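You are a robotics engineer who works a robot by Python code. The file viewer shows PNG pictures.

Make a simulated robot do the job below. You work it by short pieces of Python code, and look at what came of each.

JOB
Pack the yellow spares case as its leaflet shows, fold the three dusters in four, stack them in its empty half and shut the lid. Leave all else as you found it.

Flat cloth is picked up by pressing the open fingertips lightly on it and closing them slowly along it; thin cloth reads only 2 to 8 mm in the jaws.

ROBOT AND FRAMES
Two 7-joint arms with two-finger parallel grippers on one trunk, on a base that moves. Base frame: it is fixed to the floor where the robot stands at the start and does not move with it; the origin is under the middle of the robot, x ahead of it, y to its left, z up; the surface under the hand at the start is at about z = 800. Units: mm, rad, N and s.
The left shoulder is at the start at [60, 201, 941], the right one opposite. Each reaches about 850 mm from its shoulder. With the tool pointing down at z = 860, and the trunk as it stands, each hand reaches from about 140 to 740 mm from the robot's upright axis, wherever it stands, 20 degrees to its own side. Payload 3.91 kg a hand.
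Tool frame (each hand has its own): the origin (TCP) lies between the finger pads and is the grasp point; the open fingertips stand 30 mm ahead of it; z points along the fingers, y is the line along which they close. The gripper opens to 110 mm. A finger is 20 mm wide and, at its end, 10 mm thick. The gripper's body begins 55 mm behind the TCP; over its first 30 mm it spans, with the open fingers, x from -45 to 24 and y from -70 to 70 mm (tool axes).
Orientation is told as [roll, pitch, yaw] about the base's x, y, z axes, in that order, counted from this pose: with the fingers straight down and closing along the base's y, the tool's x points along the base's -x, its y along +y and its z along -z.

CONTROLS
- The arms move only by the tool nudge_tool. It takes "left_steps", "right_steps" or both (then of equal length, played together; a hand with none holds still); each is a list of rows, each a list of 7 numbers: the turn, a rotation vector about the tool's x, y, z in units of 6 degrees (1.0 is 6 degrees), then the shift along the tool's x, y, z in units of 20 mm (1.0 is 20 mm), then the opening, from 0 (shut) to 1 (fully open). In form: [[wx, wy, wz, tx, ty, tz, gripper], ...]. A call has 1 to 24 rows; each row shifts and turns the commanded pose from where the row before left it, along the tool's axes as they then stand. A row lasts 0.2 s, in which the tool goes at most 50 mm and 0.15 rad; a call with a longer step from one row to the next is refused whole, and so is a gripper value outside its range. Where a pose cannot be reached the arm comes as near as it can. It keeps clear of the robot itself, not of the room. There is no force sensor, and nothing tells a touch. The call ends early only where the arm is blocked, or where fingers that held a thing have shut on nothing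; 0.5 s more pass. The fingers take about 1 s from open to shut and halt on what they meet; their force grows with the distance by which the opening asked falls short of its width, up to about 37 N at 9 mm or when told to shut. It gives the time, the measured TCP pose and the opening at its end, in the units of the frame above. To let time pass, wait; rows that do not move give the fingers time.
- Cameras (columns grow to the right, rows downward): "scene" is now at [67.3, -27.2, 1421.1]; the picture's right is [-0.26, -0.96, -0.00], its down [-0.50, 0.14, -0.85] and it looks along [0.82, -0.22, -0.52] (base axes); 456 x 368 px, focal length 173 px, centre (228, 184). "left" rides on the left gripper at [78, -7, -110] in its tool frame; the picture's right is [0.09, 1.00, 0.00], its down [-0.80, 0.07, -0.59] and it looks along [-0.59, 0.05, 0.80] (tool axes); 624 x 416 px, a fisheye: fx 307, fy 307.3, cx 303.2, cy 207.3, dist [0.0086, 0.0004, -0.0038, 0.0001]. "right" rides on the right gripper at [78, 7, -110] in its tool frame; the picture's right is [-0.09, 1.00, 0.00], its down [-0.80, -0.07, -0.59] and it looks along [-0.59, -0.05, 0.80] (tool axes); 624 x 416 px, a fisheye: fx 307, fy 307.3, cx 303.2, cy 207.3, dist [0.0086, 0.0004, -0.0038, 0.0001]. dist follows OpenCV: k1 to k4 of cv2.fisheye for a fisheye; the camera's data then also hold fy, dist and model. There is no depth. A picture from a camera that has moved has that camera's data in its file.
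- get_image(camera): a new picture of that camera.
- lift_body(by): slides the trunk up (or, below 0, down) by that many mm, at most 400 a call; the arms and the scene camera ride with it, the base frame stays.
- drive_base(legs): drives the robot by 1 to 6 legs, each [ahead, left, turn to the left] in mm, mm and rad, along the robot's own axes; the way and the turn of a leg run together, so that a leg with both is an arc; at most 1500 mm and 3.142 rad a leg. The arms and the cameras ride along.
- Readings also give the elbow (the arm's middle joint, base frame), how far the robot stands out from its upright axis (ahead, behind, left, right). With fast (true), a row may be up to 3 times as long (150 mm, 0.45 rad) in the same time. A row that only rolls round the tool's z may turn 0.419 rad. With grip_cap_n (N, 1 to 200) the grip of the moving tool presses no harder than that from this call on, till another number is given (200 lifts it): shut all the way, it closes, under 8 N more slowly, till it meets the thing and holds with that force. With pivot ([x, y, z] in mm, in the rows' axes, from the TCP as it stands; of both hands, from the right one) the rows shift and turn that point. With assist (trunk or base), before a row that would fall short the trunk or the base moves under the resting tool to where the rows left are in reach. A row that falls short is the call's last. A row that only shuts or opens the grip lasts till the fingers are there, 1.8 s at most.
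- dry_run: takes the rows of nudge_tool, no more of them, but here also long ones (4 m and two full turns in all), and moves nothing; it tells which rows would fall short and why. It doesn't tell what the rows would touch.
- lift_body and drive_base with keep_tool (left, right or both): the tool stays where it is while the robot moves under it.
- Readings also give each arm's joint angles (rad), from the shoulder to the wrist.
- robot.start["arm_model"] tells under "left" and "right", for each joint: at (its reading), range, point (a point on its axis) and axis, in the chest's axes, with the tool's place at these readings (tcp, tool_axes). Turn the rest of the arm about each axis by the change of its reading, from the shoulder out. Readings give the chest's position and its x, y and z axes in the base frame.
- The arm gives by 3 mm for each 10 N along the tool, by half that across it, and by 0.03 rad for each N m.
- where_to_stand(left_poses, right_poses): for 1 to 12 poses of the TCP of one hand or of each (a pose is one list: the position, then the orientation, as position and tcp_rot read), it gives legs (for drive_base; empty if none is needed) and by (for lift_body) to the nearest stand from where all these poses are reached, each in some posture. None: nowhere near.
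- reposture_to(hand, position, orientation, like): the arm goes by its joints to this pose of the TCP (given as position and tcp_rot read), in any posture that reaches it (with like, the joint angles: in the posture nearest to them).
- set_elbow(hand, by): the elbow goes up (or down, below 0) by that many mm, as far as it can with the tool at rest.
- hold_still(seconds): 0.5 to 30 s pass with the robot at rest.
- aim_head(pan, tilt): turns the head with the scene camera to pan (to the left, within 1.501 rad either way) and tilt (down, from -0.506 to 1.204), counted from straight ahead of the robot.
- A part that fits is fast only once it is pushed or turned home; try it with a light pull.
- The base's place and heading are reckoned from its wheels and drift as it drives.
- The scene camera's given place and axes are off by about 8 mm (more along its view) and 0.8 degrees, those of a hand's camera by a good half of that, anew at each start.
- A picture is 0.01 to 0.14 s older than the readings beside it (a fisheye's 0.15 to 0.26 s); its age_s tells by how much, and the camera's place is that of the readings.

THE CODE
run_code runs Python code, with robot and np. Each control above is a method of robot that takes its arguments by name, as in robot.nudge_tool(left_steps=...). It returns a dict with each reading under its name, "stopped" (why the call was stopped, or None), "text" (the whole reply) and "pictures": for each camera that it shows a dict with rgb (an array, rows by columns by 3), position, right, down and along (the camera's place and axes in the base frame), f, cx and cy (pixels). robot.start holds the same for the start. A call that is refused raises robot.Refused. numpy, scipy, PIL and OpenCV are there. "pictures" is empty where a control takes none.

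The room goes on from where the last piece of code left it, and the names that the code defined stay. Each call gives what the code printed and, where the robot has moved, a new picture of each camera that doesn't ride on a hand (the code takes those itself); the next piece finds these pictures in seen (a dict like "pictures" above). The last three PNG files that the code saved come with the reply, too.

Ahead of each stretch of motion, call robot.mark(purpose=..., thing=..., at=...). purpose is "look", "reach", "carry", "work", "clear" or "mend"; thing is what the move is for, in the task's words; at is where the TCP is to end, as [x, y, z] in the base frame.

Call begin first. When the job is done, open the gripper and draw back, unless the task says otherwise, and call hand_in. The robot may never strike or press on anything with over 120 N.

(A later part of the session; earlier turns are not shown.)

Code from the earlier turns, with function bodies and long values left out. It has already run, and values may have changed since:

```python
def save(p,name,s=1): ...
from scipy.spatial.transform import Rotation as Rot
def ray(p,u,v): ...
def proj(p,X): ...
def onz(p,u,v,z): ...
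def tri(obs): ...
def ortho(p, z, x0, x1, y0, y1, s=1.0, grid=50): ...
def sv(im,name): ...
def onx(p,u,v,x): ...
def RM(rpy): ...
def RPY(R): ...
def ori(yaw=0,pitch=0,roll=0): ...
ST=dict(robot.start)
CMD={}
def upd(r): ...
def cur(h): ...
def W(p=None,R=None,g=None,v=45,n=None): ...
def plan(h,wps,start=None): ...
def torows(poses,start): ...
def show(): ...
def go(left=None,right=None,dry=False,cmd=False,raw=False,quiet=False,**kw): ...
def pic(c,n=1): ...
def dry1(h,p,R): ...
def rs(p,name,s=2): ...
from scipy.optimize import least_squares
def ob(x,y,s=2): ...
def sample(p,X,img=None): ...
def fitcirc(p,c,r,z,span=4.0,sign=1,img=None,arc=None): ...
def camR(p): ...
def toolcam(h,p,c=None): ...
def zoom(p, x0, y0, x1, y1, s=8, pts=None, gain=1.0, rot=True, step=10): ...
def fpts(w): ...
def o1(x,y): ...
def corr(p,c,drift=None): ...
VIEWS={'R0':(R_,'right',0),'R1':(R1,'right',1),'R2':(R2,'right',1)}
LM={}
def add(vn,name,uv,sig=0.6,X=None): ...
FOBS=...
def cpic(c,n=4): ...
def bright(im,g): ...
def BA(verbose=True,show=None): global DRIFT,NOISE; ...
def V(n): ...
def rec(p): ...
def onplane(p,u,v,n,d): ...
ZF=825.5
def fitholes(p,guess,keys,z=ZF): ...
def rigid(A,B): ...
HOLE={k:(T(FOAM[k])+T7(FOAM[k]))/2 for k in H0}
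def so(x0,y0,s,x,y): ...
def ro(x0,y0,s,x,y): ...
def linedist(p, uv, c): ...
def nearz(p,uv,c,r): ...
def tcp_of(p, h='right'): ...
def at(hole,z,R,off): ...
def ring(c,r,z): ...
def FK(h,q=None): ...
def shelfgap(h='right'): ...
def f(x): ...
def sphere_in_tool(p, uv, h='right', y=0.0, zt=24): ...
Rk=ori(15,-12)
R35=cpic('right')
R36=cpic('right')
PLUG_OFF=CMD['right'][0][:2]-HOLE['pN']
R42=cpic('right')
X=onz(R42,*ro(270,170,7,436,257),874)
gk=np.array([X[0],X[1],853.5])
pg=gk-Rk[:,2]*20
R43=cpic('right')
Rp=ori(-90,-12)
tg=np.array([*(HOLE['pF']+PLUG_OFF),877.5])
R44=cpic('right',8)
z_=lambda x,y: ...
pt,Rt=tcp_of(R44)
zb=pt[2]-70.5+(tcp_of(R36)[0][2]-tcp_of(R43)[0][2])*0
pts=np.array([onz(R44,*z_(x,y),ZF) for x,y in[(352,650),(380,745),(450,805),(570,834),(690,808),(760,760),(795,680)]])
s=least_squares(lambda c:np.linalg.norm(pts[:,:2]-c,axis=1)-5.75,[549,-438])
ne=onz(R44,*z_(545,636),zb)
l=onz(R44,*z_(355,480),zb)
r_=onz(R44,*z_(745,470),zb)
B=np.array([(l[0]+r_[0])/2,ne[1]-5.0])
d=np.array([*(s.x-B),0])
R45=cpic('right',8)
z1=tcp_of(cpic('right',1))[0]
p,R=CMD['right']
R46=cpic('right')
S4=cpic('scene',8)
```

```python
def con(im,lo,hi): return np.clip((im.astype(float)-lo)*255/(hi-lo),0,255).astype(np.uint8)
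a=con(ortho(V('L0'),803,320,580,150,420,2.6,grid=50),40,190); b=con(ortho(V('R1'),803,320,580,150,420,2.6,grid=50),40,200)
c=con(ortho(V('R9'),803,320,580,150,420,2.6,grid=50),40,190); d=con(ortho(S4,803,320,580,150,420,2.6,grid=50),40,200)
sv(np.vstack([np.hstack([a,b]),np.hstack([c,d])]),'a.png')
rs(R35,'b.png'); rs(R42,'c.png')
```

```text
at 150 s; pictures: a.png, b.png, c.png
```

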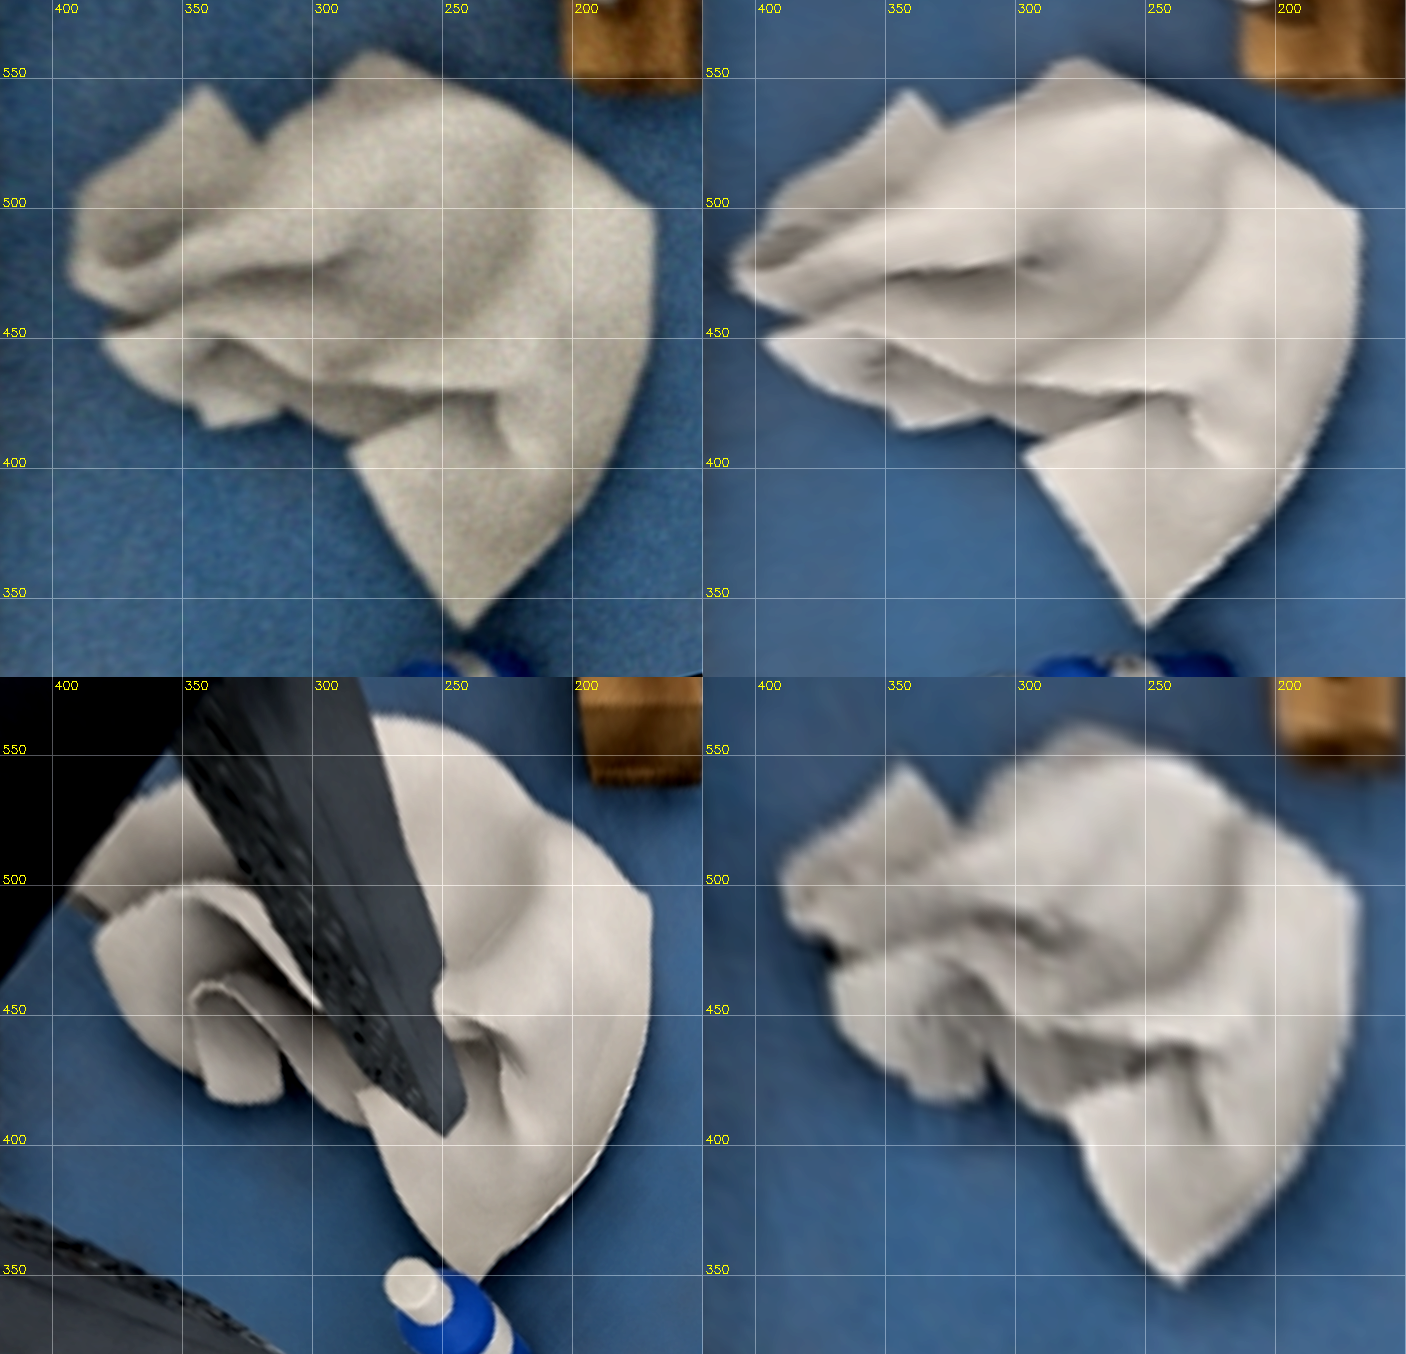

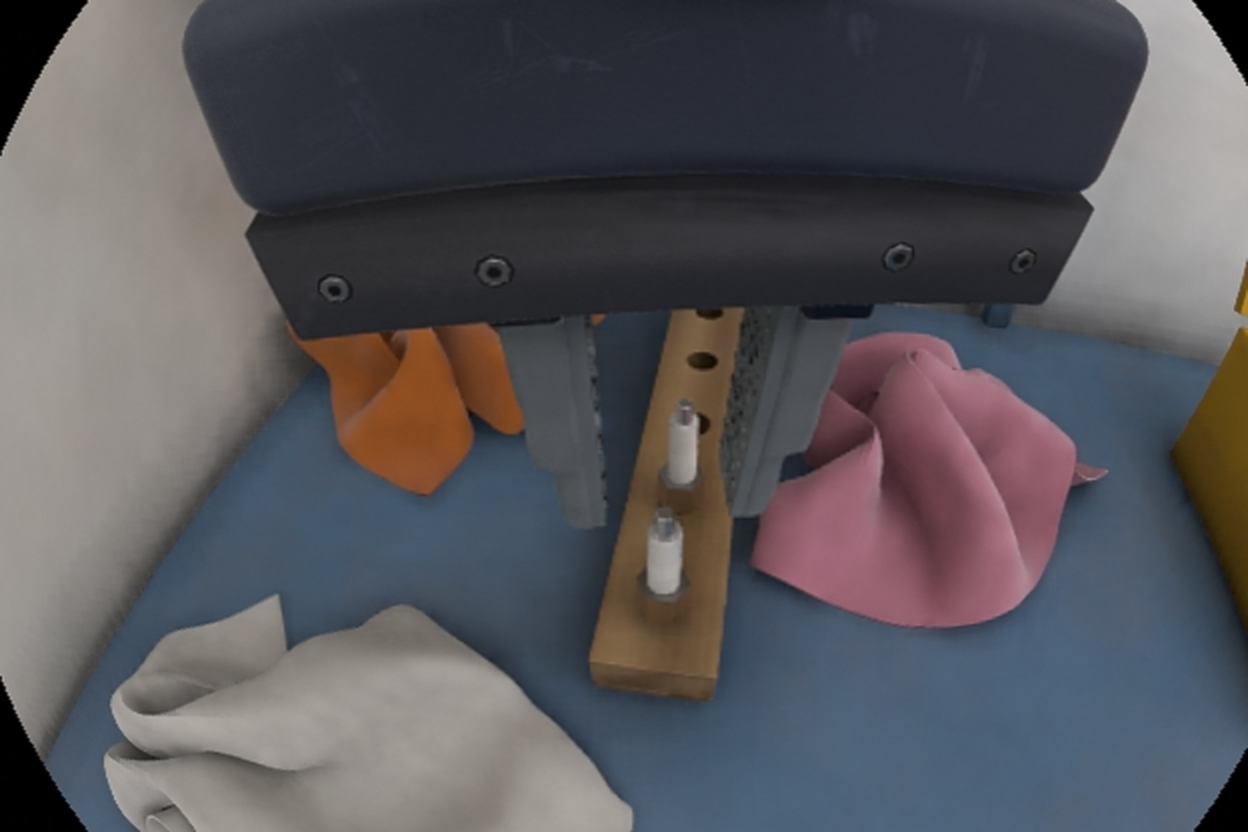

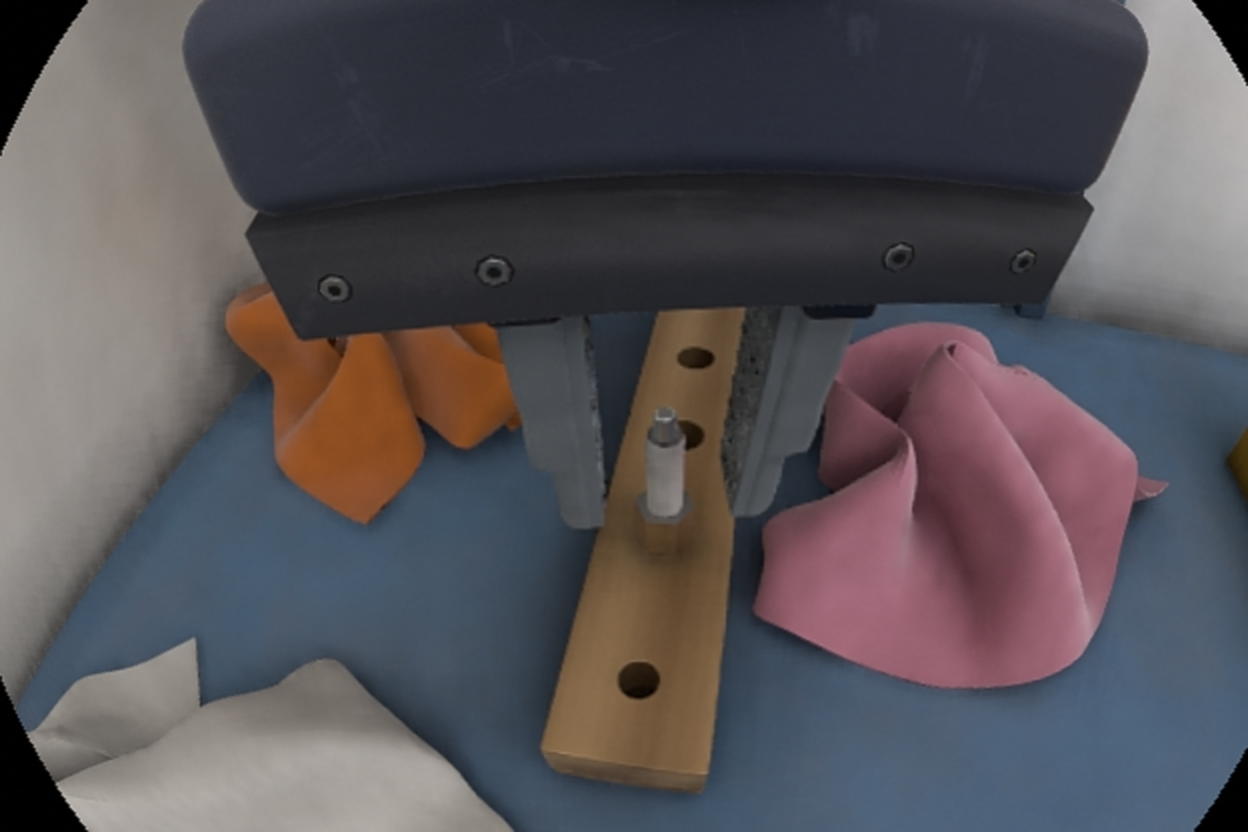

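```python
print('grey A',tri([(V('L0'),948/2-.5,52/2-.5),(V('R1'),*ro(10,150,6,362,1040)),(V('R0'),1222/2-.5,190/2-.5)]))
robot.mark(purpose='reach',thing='grey duster',at=[450,-70,1390])
r=upd(robot.drive_base(legs=[[-23,-98,-0.265]])); print(r['stopped'])
upd(robot.aim_head(pan=0.1,tilt=0.9)); show()
S5=cpic('scene',8); sv(zoom(S5,0,0,456,368,3,rot=False,step=20,pts=proj(S5,np.array([LM[n] for n in('tNL','tFL','tNR','cFLt','cFRt','cFLb','cFRb','lidL','greyA','greyB','pinktip','rkNL','rkNR')]))),'a.png')
```

```text
grey A (array([338.9, 230.7, 822.3]), [1.0, 0.8, 1.3])
None
left [ 450.3  -75.4 1390.4] [  0.1 -50.1 -20.4] w 109.8 elbow [121.0, 161.0, 1342.0] q [-0.899, 0.281, 0.005, 0.935, -0.6, 1.372, 0.354]
right [ 440. -638.  986.] [  0.   -8.  -75.5] w 54.7 elbow [143.0, -507.0, 1252.0] q [0.972, 0.466, 0.625, 1.26, -0.719, 1.293, 1.004]
t 152.7 base [-1.7, -80.6, -0.012] chest [2.0, -83.7, 1011.2]
at 153 s; pictures: scene, a.png
```

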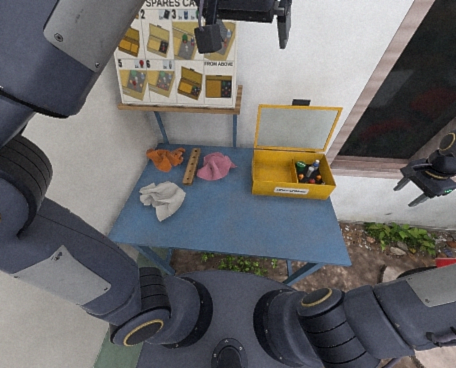

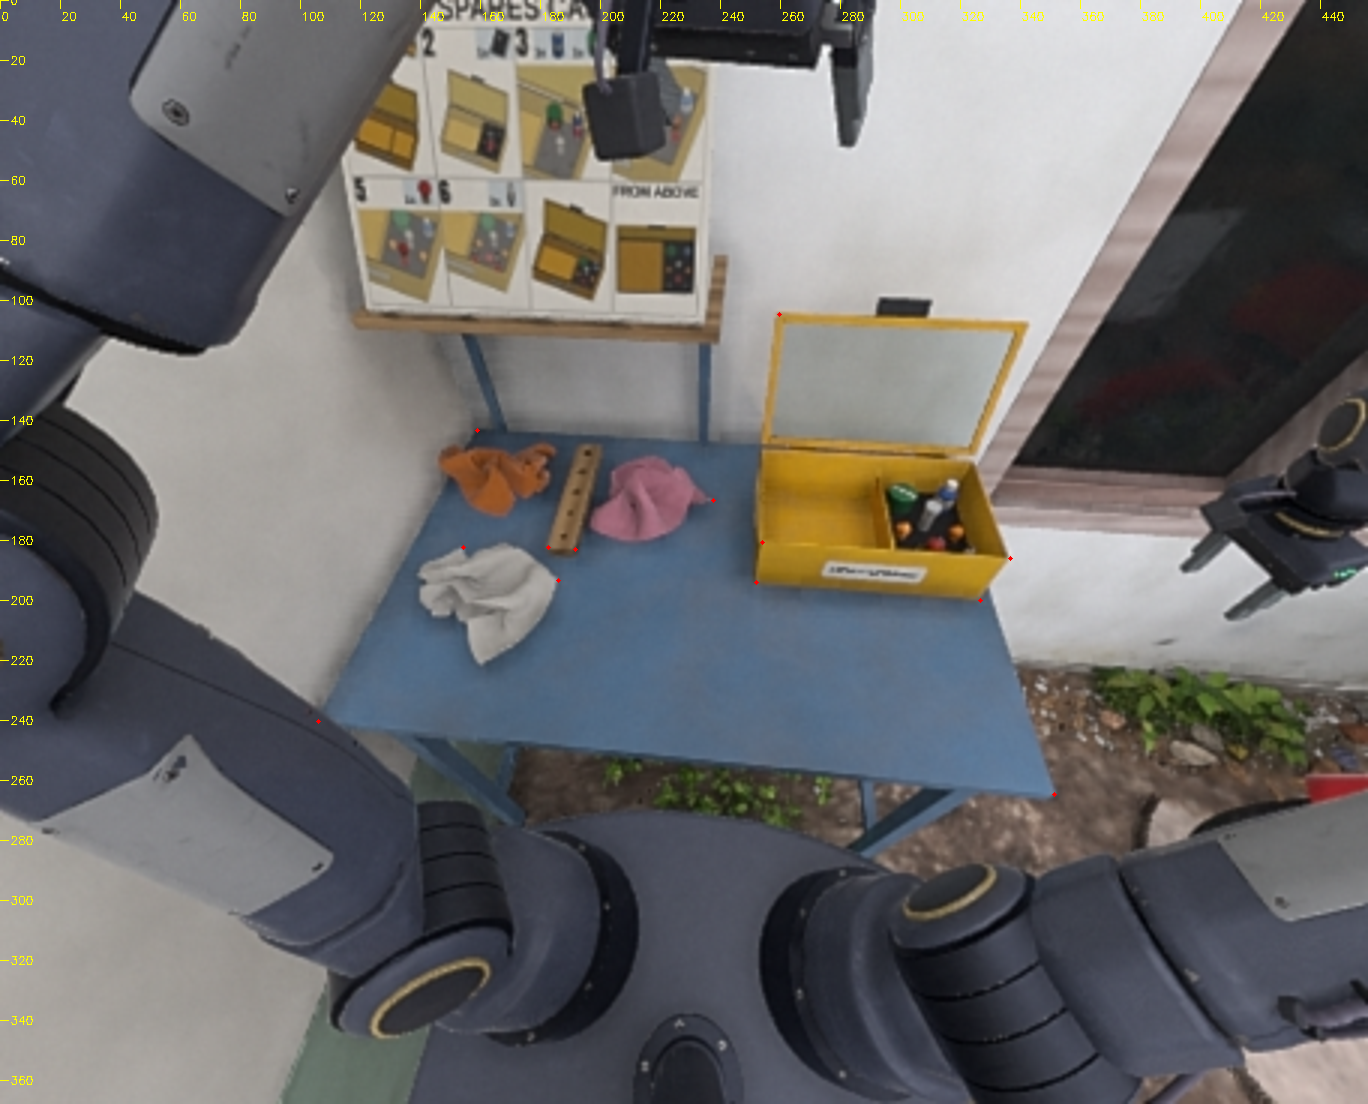

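```python
robot.mark(purpose='reach',thing='grey duster',at=[352,231,832])
lw=[W([352,231,930],ori(-90,0),g=0.55,n=14)]
rw=[W([390,-480,1020],ori(-10,-30),g=0.6),W([330,-340,1020],ori(60,-60))]
go(left=lw,right=rw,dry=True)
go(left=lw,right=rw)
L3=cpic('left',6); rs(L3,'a.png'); R47=cpic('right'); rs(R47,'b.png')
```

```text
rows 19 every row is in reach
rows 19
left [353.2 230.3 929.5] [  0.2  -0.1 -89.8] w 60.8 elbow [108.0, 223.0, 1330.0] q [-0.234, 0.136, -0.496, 2.065, -0.349, 0.892, -1.604]
right [ 329.8 -340.5 1019.1] [  0.4 -60.1  59.5] w 66.9 elbow [39.0, -384.0, 1334.0] q [0.716, -0.075, 0.002, 2.192, 0.824, 1.21, -2.238]
t 157.7 base [-1.7, -80.6, -0.012] chest [1.6, -82.7, 1011.3]
at 158 s; pictures: scene, a.png, b.png
```

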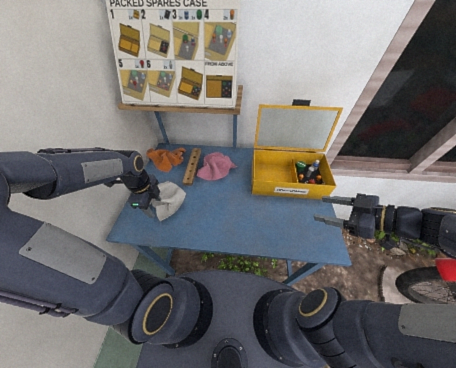

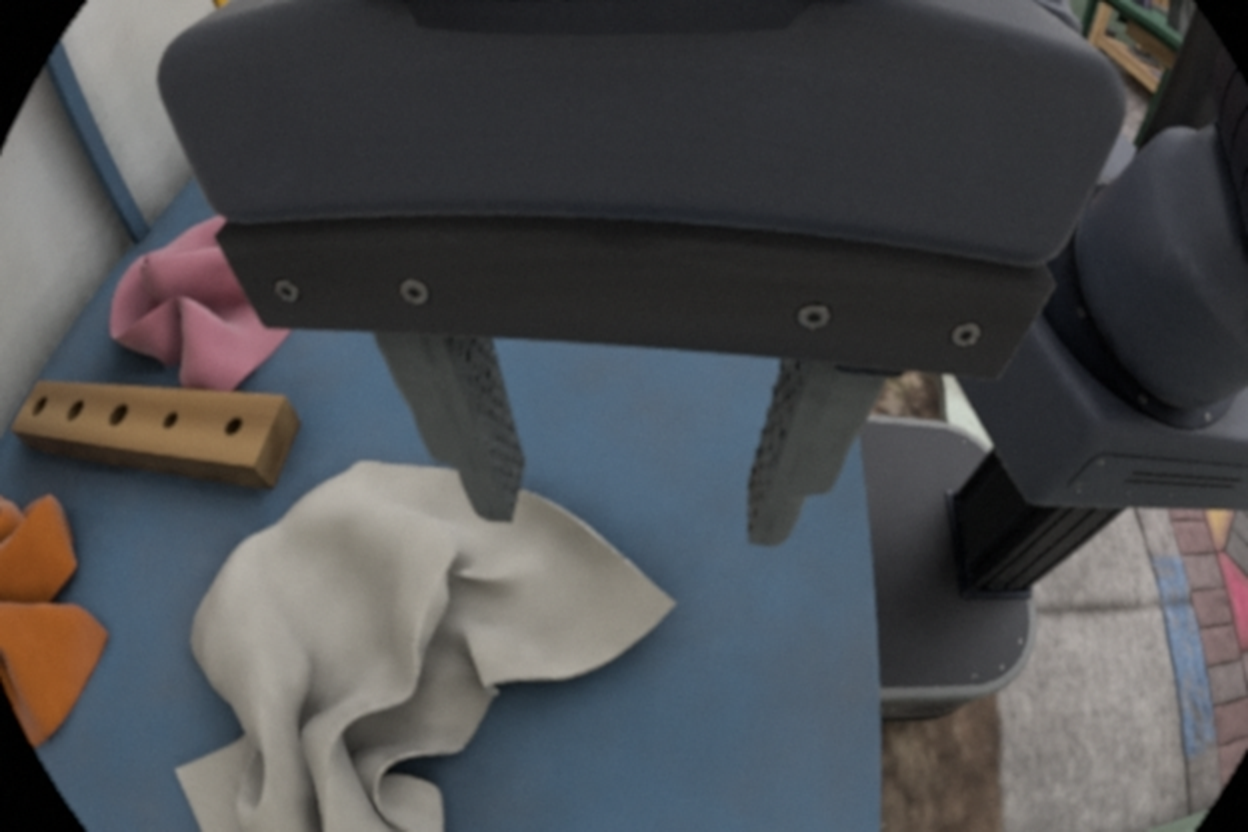

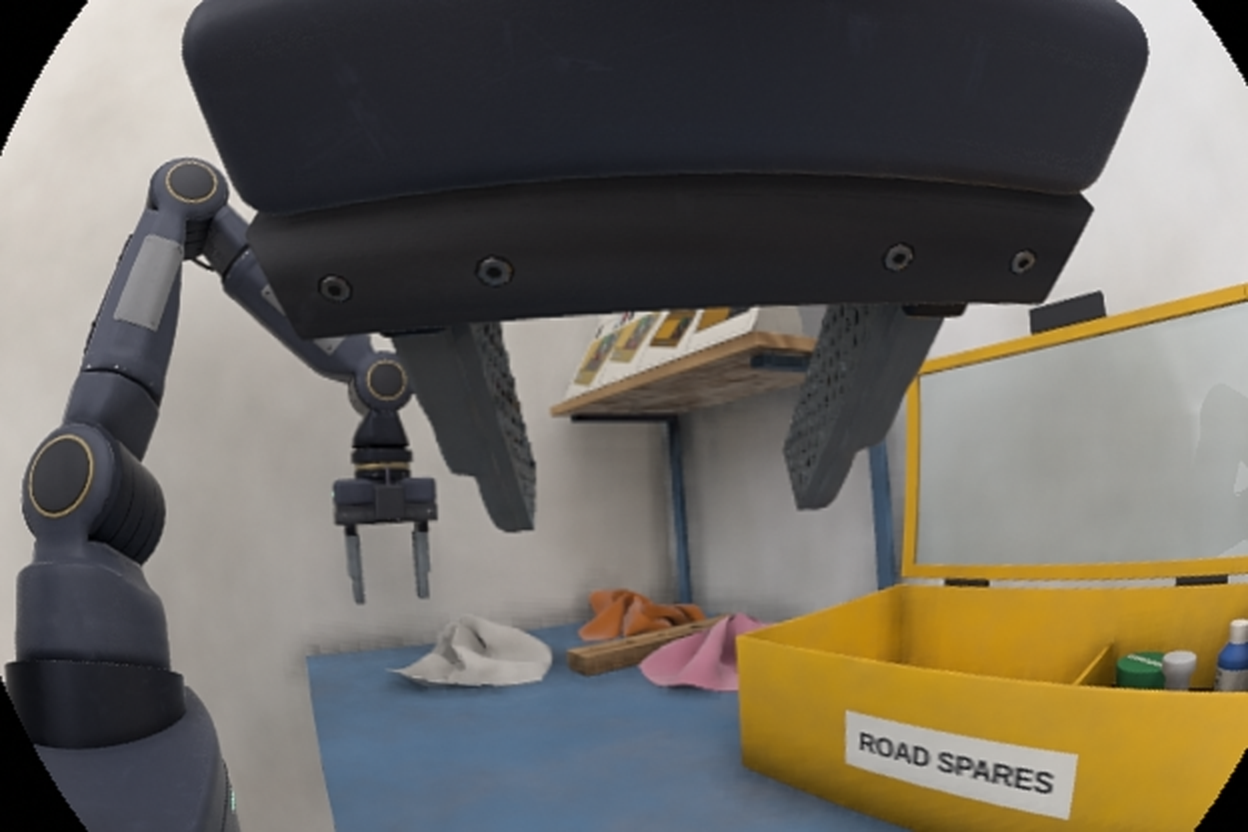

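```python
VIEWS.update({'S5':(S5['raw'],'scene',2),'L3':(L3['raw'],'left',2),'R47':(R47['raw'],'right',2)})
for n,(x,y) in dict(rkNL=(256,464),rkNR=(287,395),greyB=(175,770),greyT=(676,604),rkFL=(13,430)).items(): add('L3',n,ob(x,y),0.8,[339,231,822])
for n,(x,y) in dict(cFLt=(737,637),cFLb=(743,765),cBLt=(901,585),lidL=(906,365),tNL=(307,658),greyT=(386,670),labT=(1079,757),labB=(1069,821),tabL=(1030,310),tabR=(1102,291)).items(): add('R47',n,ob(x,y),0.8)
for n,(x,y) in dict(cFLt=(761,544),cFLb=(756,583),cFRt=(1008,559),cFRb=(977,599),lidL=(777,314),lidR=(1028,323),tNR=(1053,798),tFL=(477,431),greyT=(480,665),greyA=(558,581),tabL=(878,298),tabR=(932,300),cBLt=(762,450)).items(): add('S5',n,so(0,0,3,x,y),0.5)
add('L0','greyT',(948/2-.5,52/2-.5),.7); add('R1','greyT',ro(10,150,6,362,1040),.7)
FOBS['left']+=[(60.8,1,1,ob(513,521)),(60.8,1,-1,ob(524,464)),(60.8,-1,1,ob(749,543)),(60.8,-1,-1,ob(748,485))]
BA(False,['greyT','greyB','tNL','cFLt','cFRt','cBLt','lidL','lidR','tabL','tabR'])
def to2(X,e=2):
    d=DRIFT[e]; Q=Rot.from_rotvec([0,0,d[2]]).as_matrix(); return Q.T@(np.array(X)-[d[0],d[1],0])
for n in['greyT','greyB','tNL','tNR','cFLt','cFRt','cBLt','rkNR','rkNL','pinktip']: print(n,to2(LM[n]))
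L3=cpic('left',6); R47=cpic('right')
print(tri([(L3,*ob(676,604)),(R47,*ob(386,670))]))
pl,Rl=cur('left'); print([o1(*proj(R47,pl+Rl@[0,s*35,30])) for s in(1,-1)],'seen',359/2,603/2,424/2,598/2)
sv(con(ortho(L3,810,310,580,150,420,3.5,grid=50),40,190),'a.png')
```

```text
right [ 5.4 -2.  -0.3] [-0.2, 0.3, -0.25]
left [-1.2  3.2 -4. ] [0.05, -0.25, -0.36]
scene [ 1.4  4.6 -1.2] [0.02, -0.47, 0.24]
{0: [-0.6867, 0.3526, -0.0045], 2: [0.1455, -1.2133, -0.0004]} [29.6  9.4  0.8] rms 0.5456936548665766
big res [(('L0', 'amb1'), 2.7), (('left', 60.8, -1, -1), 3.4)]
greyT [338.9 230.4 822.6]
greyB [547.  341.5 802.6]
tNL [251.5 425.6 800.4]
cFLt [ 519.3 -135.3  899.2]
cFRt [ 518.4 -468.4  899. ]
cBLt [ 715.5 -137.3  899.3]
lidL [ 762.8 -135.5 1099. ]
lidR [ 763.2 -470.9 1099.3]
tabL [ 772.  -268.2 1122.3]
tabR [ 770.  -337.7 1122.1]
greyT [338.7 231.8 822.6]
greyB [546.7 342.9 802.6]
tNL [251.2 426.9 800.4]
tNR [ 245.  -486.3  800. ]
cFLt [ 519.2 -133.9  899.2]
cFRt [ 518.4 -466.9  899. ]
cBLt [ 715.4 -135.7  899.3]
rkNR [542.5 150.7 823.9]
rkNL [541.7 193.9 824. ]
pinktip [680.3 -57.6 811.2]
(array([338. , 231.7, 823.1]), [0.8, 0.8])
[(np.float64(211.53725392666695), np.float64(299.1394620976624)), (np.float64(180.63554292742276), np.float64(302.0974518632106))] seen 179.5 301.5 212.0 299.0
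at 158 s; pictures: a.png
```

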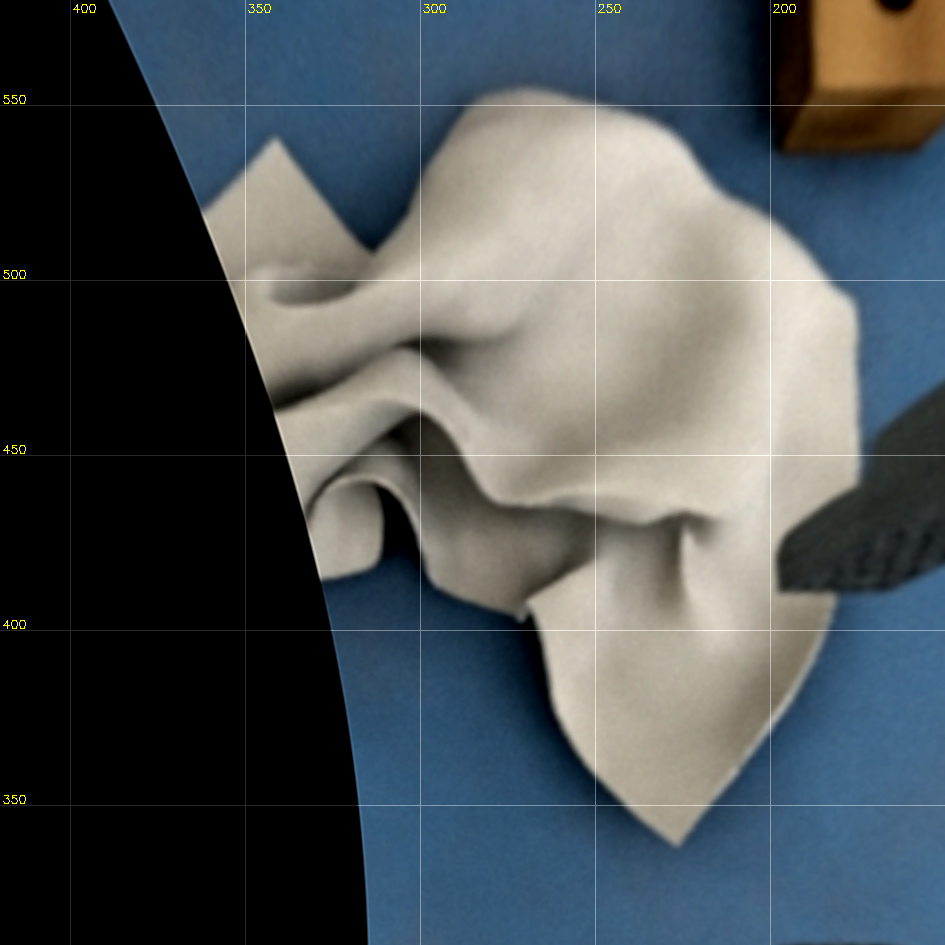

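```python
go(left=[W([355,231,860],ori(-90),g=0.40,v=35),W([355,231,832.5],v=12)],quiet=True)
L4=cpic('left'); Rq=cpic('right')
go(left=[W(g=0.0,n=6),W(g=0.0)],cmd=True,grip_cap_n=200)
L5=cpic('left'); R48=cpic('right')
sv(np.hstack([zoom(L4,220,150,420,350,3,gain=1.3),zoom(L5,220,150,420,350,3,gain=1.3)]),'a.png')
sv(np.hstack([zoom(Rq,160,270,290,360,5),zoom(R48,160,270,290,360,5)]),'b.png')
```

```text
rows 7
left [354.9 231.1 832.1] [ -0.4   0.3 -90.3] w 2.7 elbow [199.0, 208.0, 1307.0] q [-0.12, 0.419, -0.525, 2.135, -0.255, 0.534, -1.707]
right [ 330.  -340.5 1019.1] [  0.5 -60.1  59.5] w 66.9 elbow [39.0, -384.0, 1334.0] q [0.716, -0.075, 0.002, 2.192, 0.824, 1.211, -2.238]
t 166.5 base [-1.7, -80.6, -0.012] chest [1.7, -82.7, 1011.2]
at 167 s; pictures: scene, a.png, b.png
```

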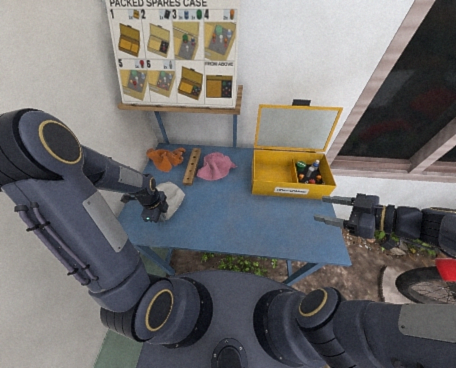

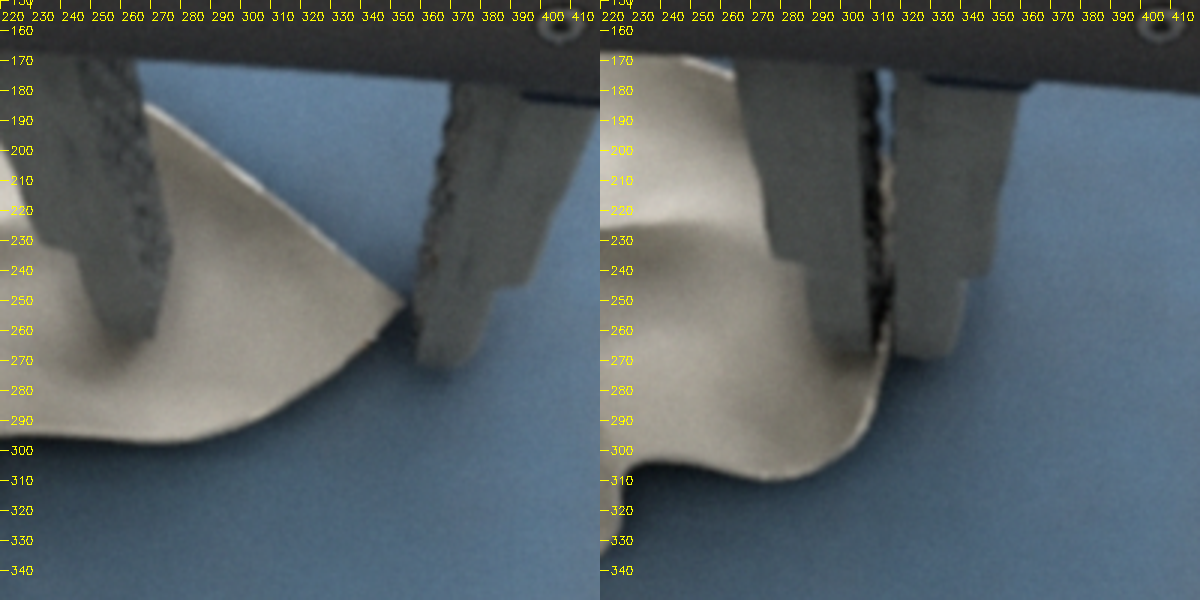

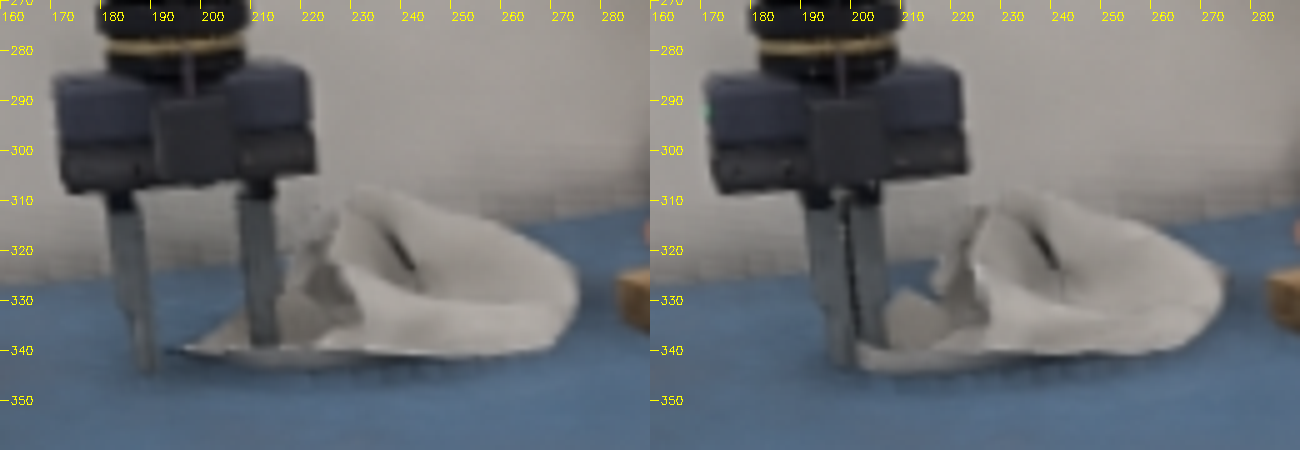

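```python
robot.mark(purpose='work',thing='grey duster',at=[385,60,1270])
go(left=[W([365,231,920],v=30),W([385,215,1130],ori(-90,-10),v=45),W([385,150,1250],ori(-90,-20),v=40),W([385,60,1270],ori(-90,-25),v=25)],cmd=True)
def look(n=4,crop=None):
    global Sx,Lx,Rx
    Sx=cpic('scene',n); Lx=cpic('left',n); Rx=cpic('right',n)
look(); rs(Rx,'a.png'); rs(Lx,'b.png'); sv(zoom(Sx,90,20,330,280,4,rot=False,step=20),'c.png')
```

```text
rows 16
left [ 384.2   58.6 1269.2] [  0.  -24.8 -90.1] w 2.7 elbow [103.0, 210.0, 1334.0] q [-0.534, 0.14, -0.197, 1.131, 0.11, 1.841, -1.197]
right [ 329.9 -340.6 1019.2] [  0.4 -60.1  59.5] w 66.9 elbow [39.0, -384.0, 1334.0] q [0.716, -0.075, 0.002, 2.192, 0.824, 1.211, -2.238]
t 170.3 base [-1.8, -80.6, -0.012] chest [1.5, -82.8, 1011.1]
at 171 s; pictures: scene, a.png, b.png, c.png
```

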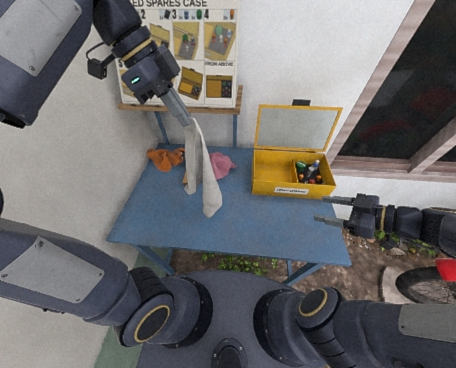

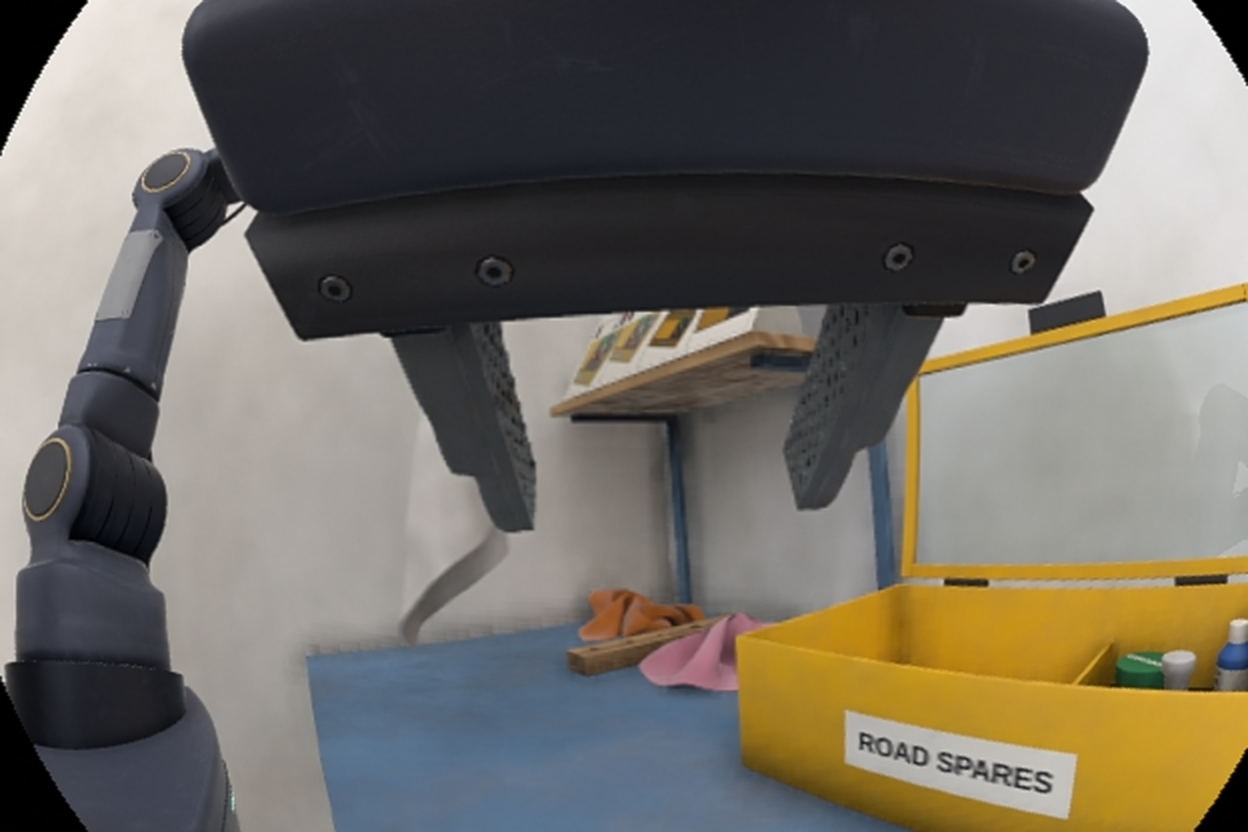

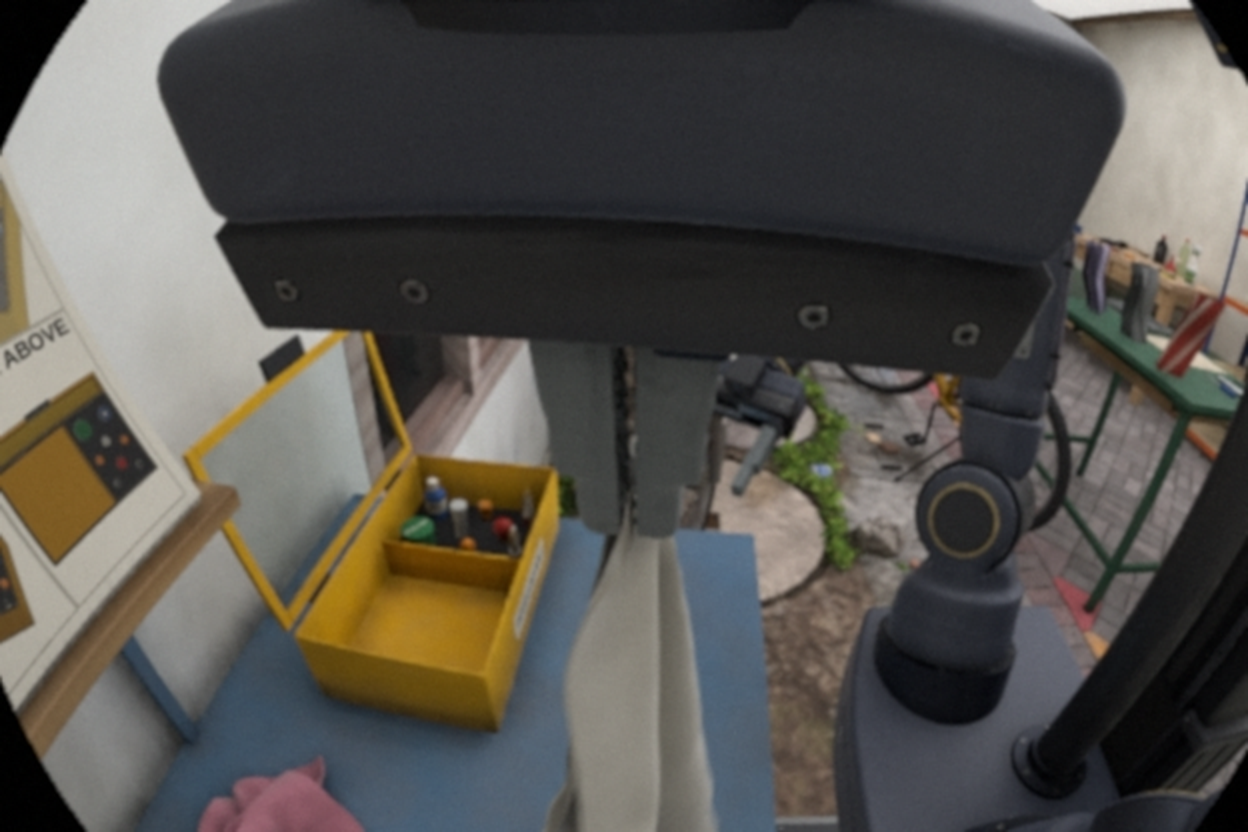

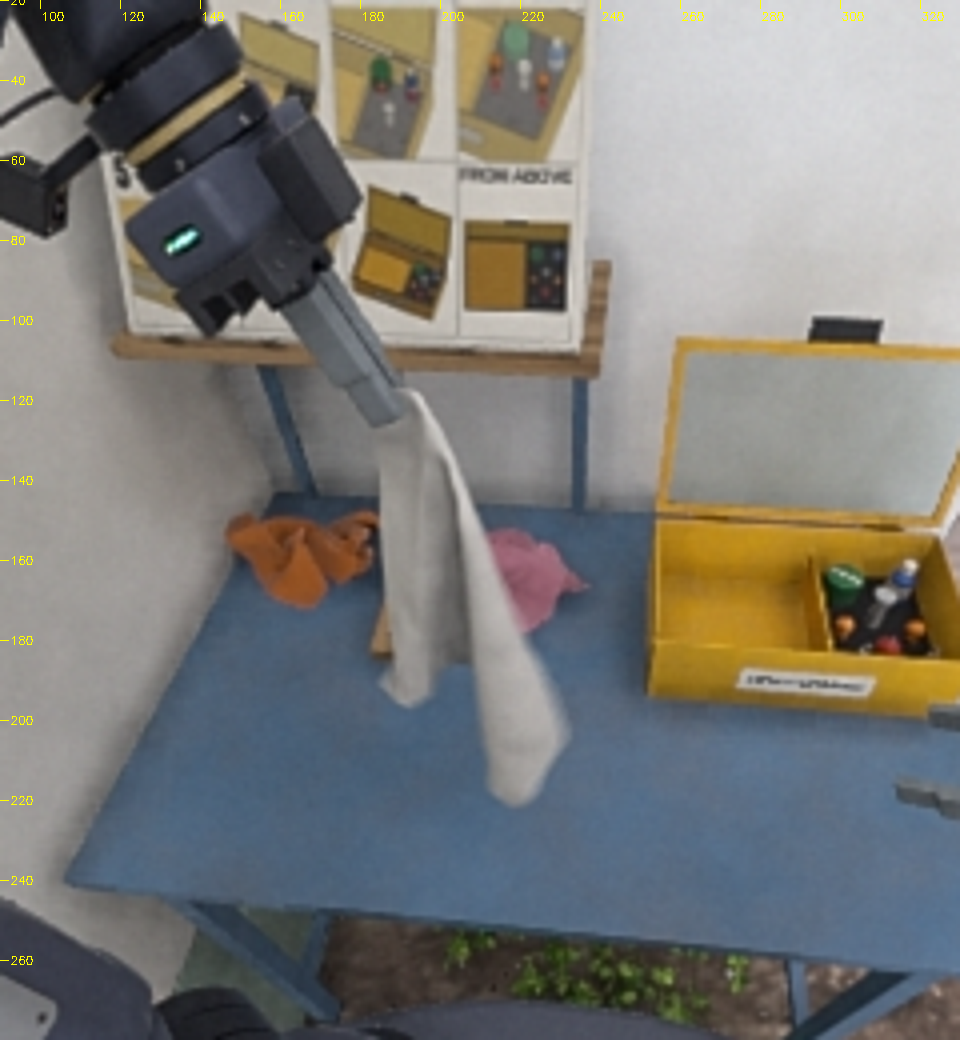

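```python
upd(robot.hold_still(seconds=2.0))
look(6)
sv(con(zoom(Rx,170,150,310,350,6),110,190),'a.png'); sv(zoom(Sx,160,100,260,240,8,rot=False,step=10),'b.png'); sv(zoom(Lx,240,230,400,416,5),'c.png')
```

```text
at 177 s; pictures: scene, a.png, b.png, c.png
```

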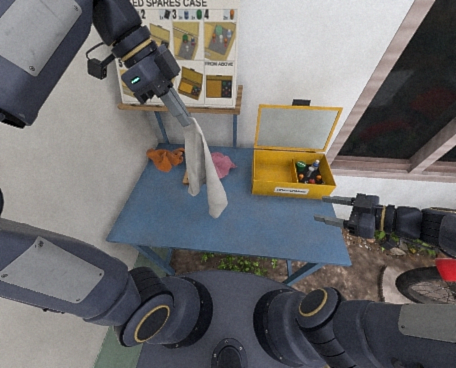

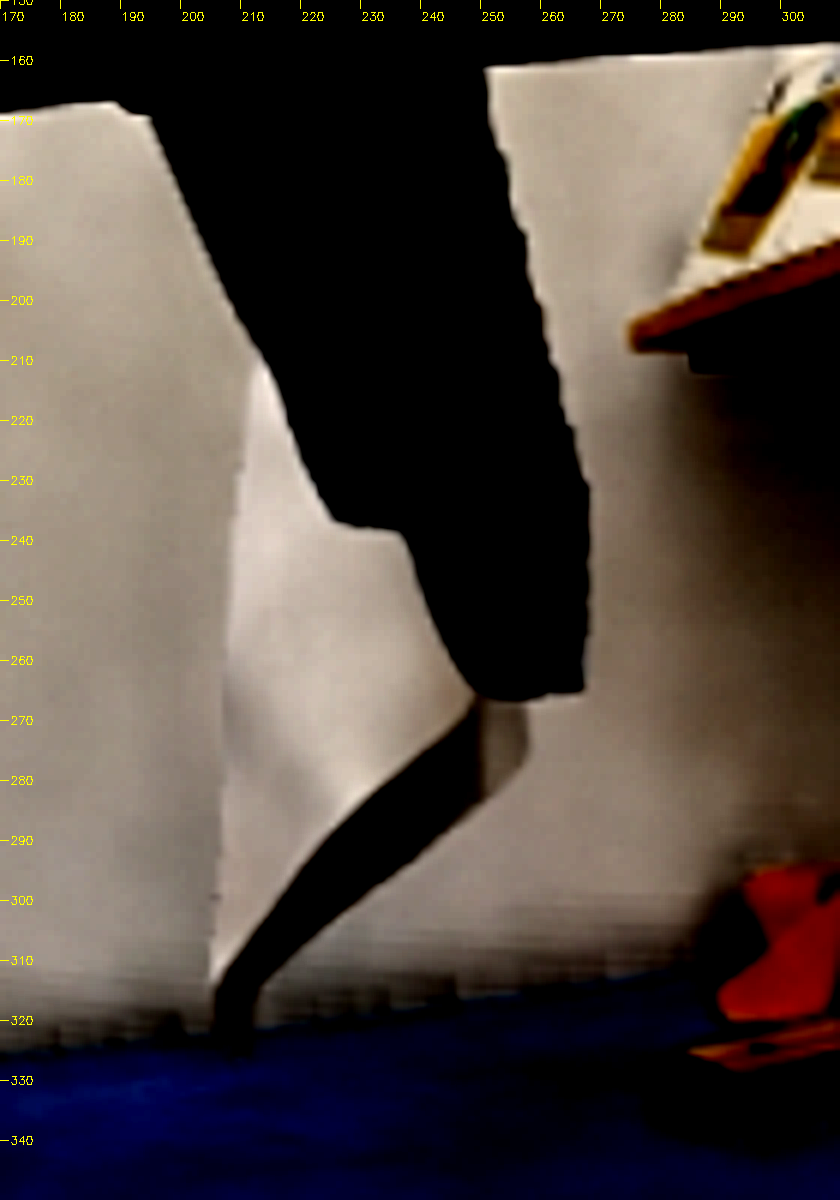

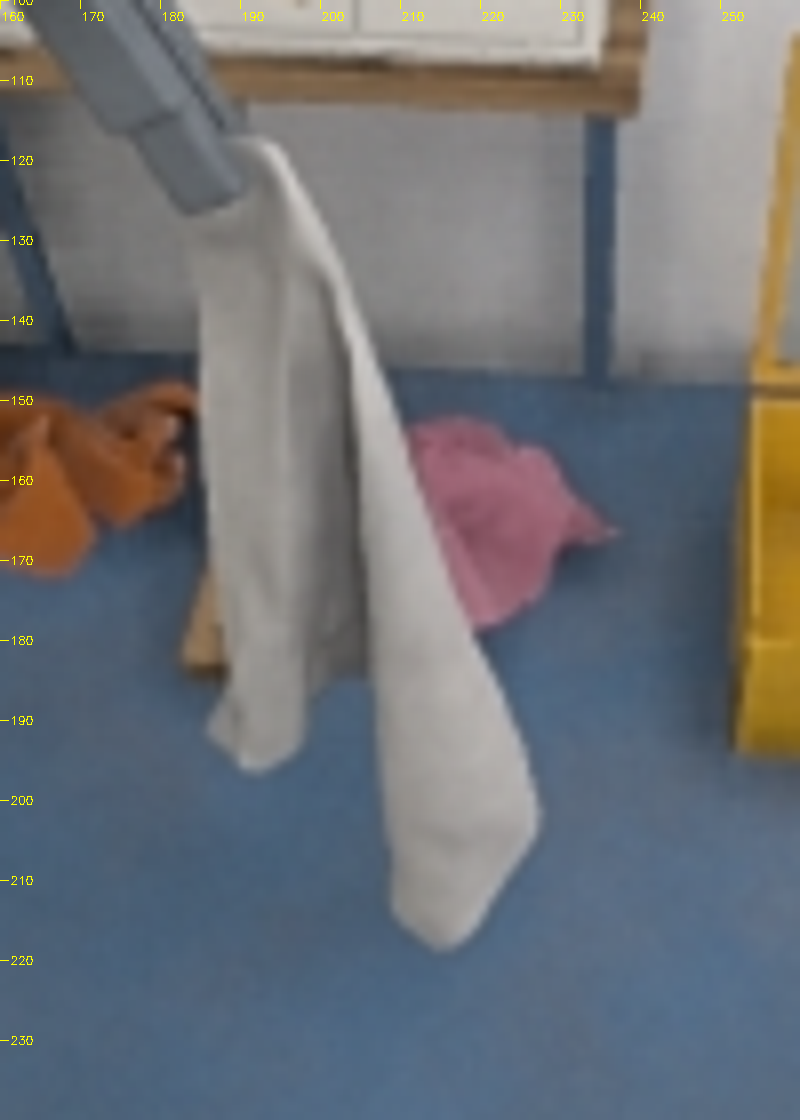

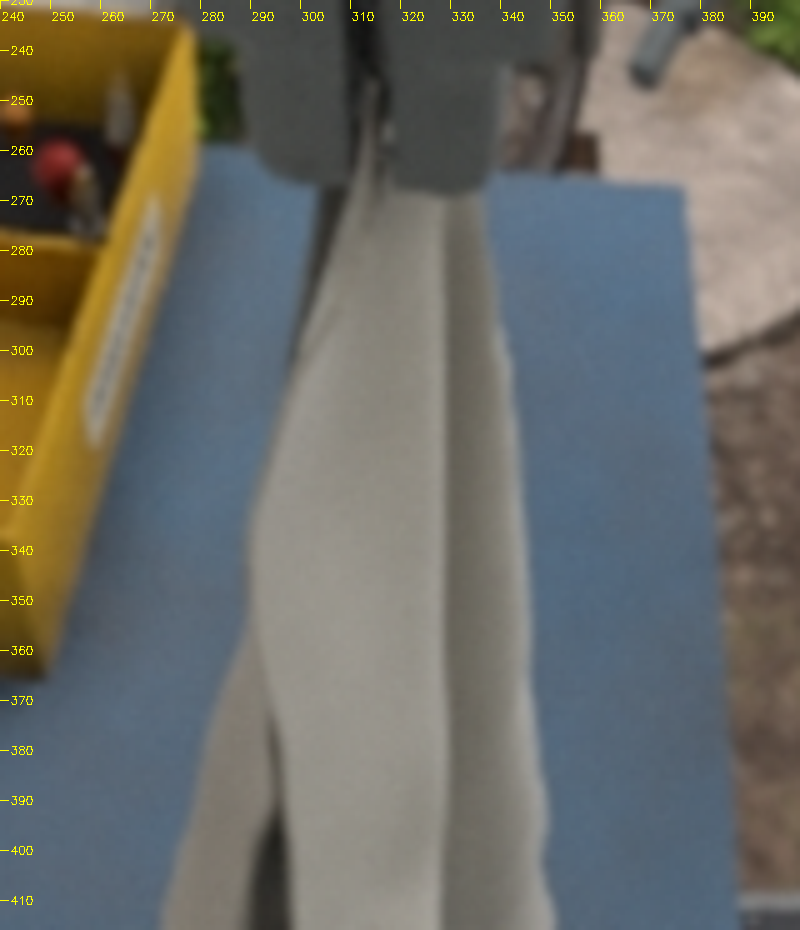

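```python
def epi(p1,uv,p2,zs):
    X=np.array([onz(p1,*uv,z) for z in zs]); return X,proj(p2,X)
for uv in [(227.3,202),(215,219),(209,213),(186,191),(192,196.5),(200,186)]:
    X,u=epi(Sx,(uv[0]-.5,uv[1]-.5),Rx,np.arange(860,1061,25.))
    print(uv,[(tuple(np.round(a).astype(int).tolist()),tuple(np.round(o1(*b)).astype(int).tolist())) for a,b in zip(X,u)])
```

```text
(227.3, 202) [((429, -31, 860), (278, 344)), ((413, -33, 885), (267, 330)), ((397, -34, 910), (256, 316)), ((382, -36, 935), (244, 300)), ((366, -38, 960), (232, 284)), ((350, -40, 985), (220, 266)), ((334, -42, 1010), (208, 248)), ((318, -44, 1035), (195, 229)), ((302, -46, 1060), (183, 210))]
(215, 219) [((349, 9, 860), (220, 346)), ((337, 5, 885), (211, 332)), ((324, 1, 910), (201, 317)), ((311, -2, 935), (191, 302)), ((299, -6, 960), (181, 285)), ((286, -9, 985), (171, 268)), ((274, -13, 1010), (162, 250)), ((261, -17, 1035), (152, 232)), ((249, -20, 1060), (143, 213))]
(209, 213) [((373, 36, 860), (230, 339)), ((359, 31, 885), (221, 327)), ((345, 26, 910), (212, 313)), ((332, 21, 935), (202, 298)), ((318, 17, 960), (192, 283)), ((305, 12, 985), (183, 267)), ((291, 7, 1010), (173, 250)), ((278, 3, 1035), (163, 233)), ((264, -2, 1060), (154, 215))]
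(186, 191) [((469, 151, 860), (259, 318)), ((452, 142, 885), (252, 309)), ((434, 132, 910), (244, 298)), ((416, 123, 935), (236, 287)), ((399, 113, 960), (227, 275)), ((381, 104, 985), (218, 262)), ((364, 94, 1010), (209, 249)), ((346, 85, 1035), (200, 235)), ((329, 75, 1060), (190, 220))]
(192, 196.5) [((443, 119, 860), (253, 323)), ((427, 111, 885), (245, 313)), ((410, 103, 910), (237, 302)), ((394, 95, 935), (228, 290)), ((377, 86, 960), (219, 277)), ((361, 78, 985), (210, 263)), ((344, 70, 1010), (201, 249)), ((328, 62, 1035), (191, 234)), ((311, 54, 1060), (181, 219))]
(200, 186) [((501, 97, 860), (285, 321)), ((482, 89, 885), (276, 311)), ((463, 82, 910), (267, 300)), ((444, 75, 935), (258, 288)), ((426, 68, 960), (248, 275)), ((407, 60, 985), (238, 262)), ((388, 53, 1010), (228, 248)), ((369, 46, 1035), (217, 233)), ((350, 39, 1060), (206, 217))]
at 177 s; pictures: none, as the robot has not moved
```

```python
robot.mark(purpose='reach',thing='grey duster',at=[420,-130,1075])
go(right=[W([420,-130,1075],ori(88,-48),g=0.8)])
look(6); rs(Rx,'a.png'); sv(con(zoom(Rx,220,150,420,400,5),60,200),'b.png')
```

```text
rows 6
left [ 384.    59.  1269.2] [  0.  -24.8 -90.1] w 2.7 elbow [103.0, 211.0, 1334.0] q [-0.534, 0.138, -0.197, 1.133, 0.108, 1.841, -1.196]
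right [ 420.1 -128.9 1074.1] [ -0.1 -47.6  88.3] w 87.8 elbow [148.0, -410.0, 1312.0] q [0.157, 0.272, 0.442, 1.785, 0.41, 0.997, -1.496]
t 178.3 base [-1.8, -80.6, -0.012] chest [1.9, -82.7, 1011.2]
at 179 s; pictures: scene, a.png, b.png
```

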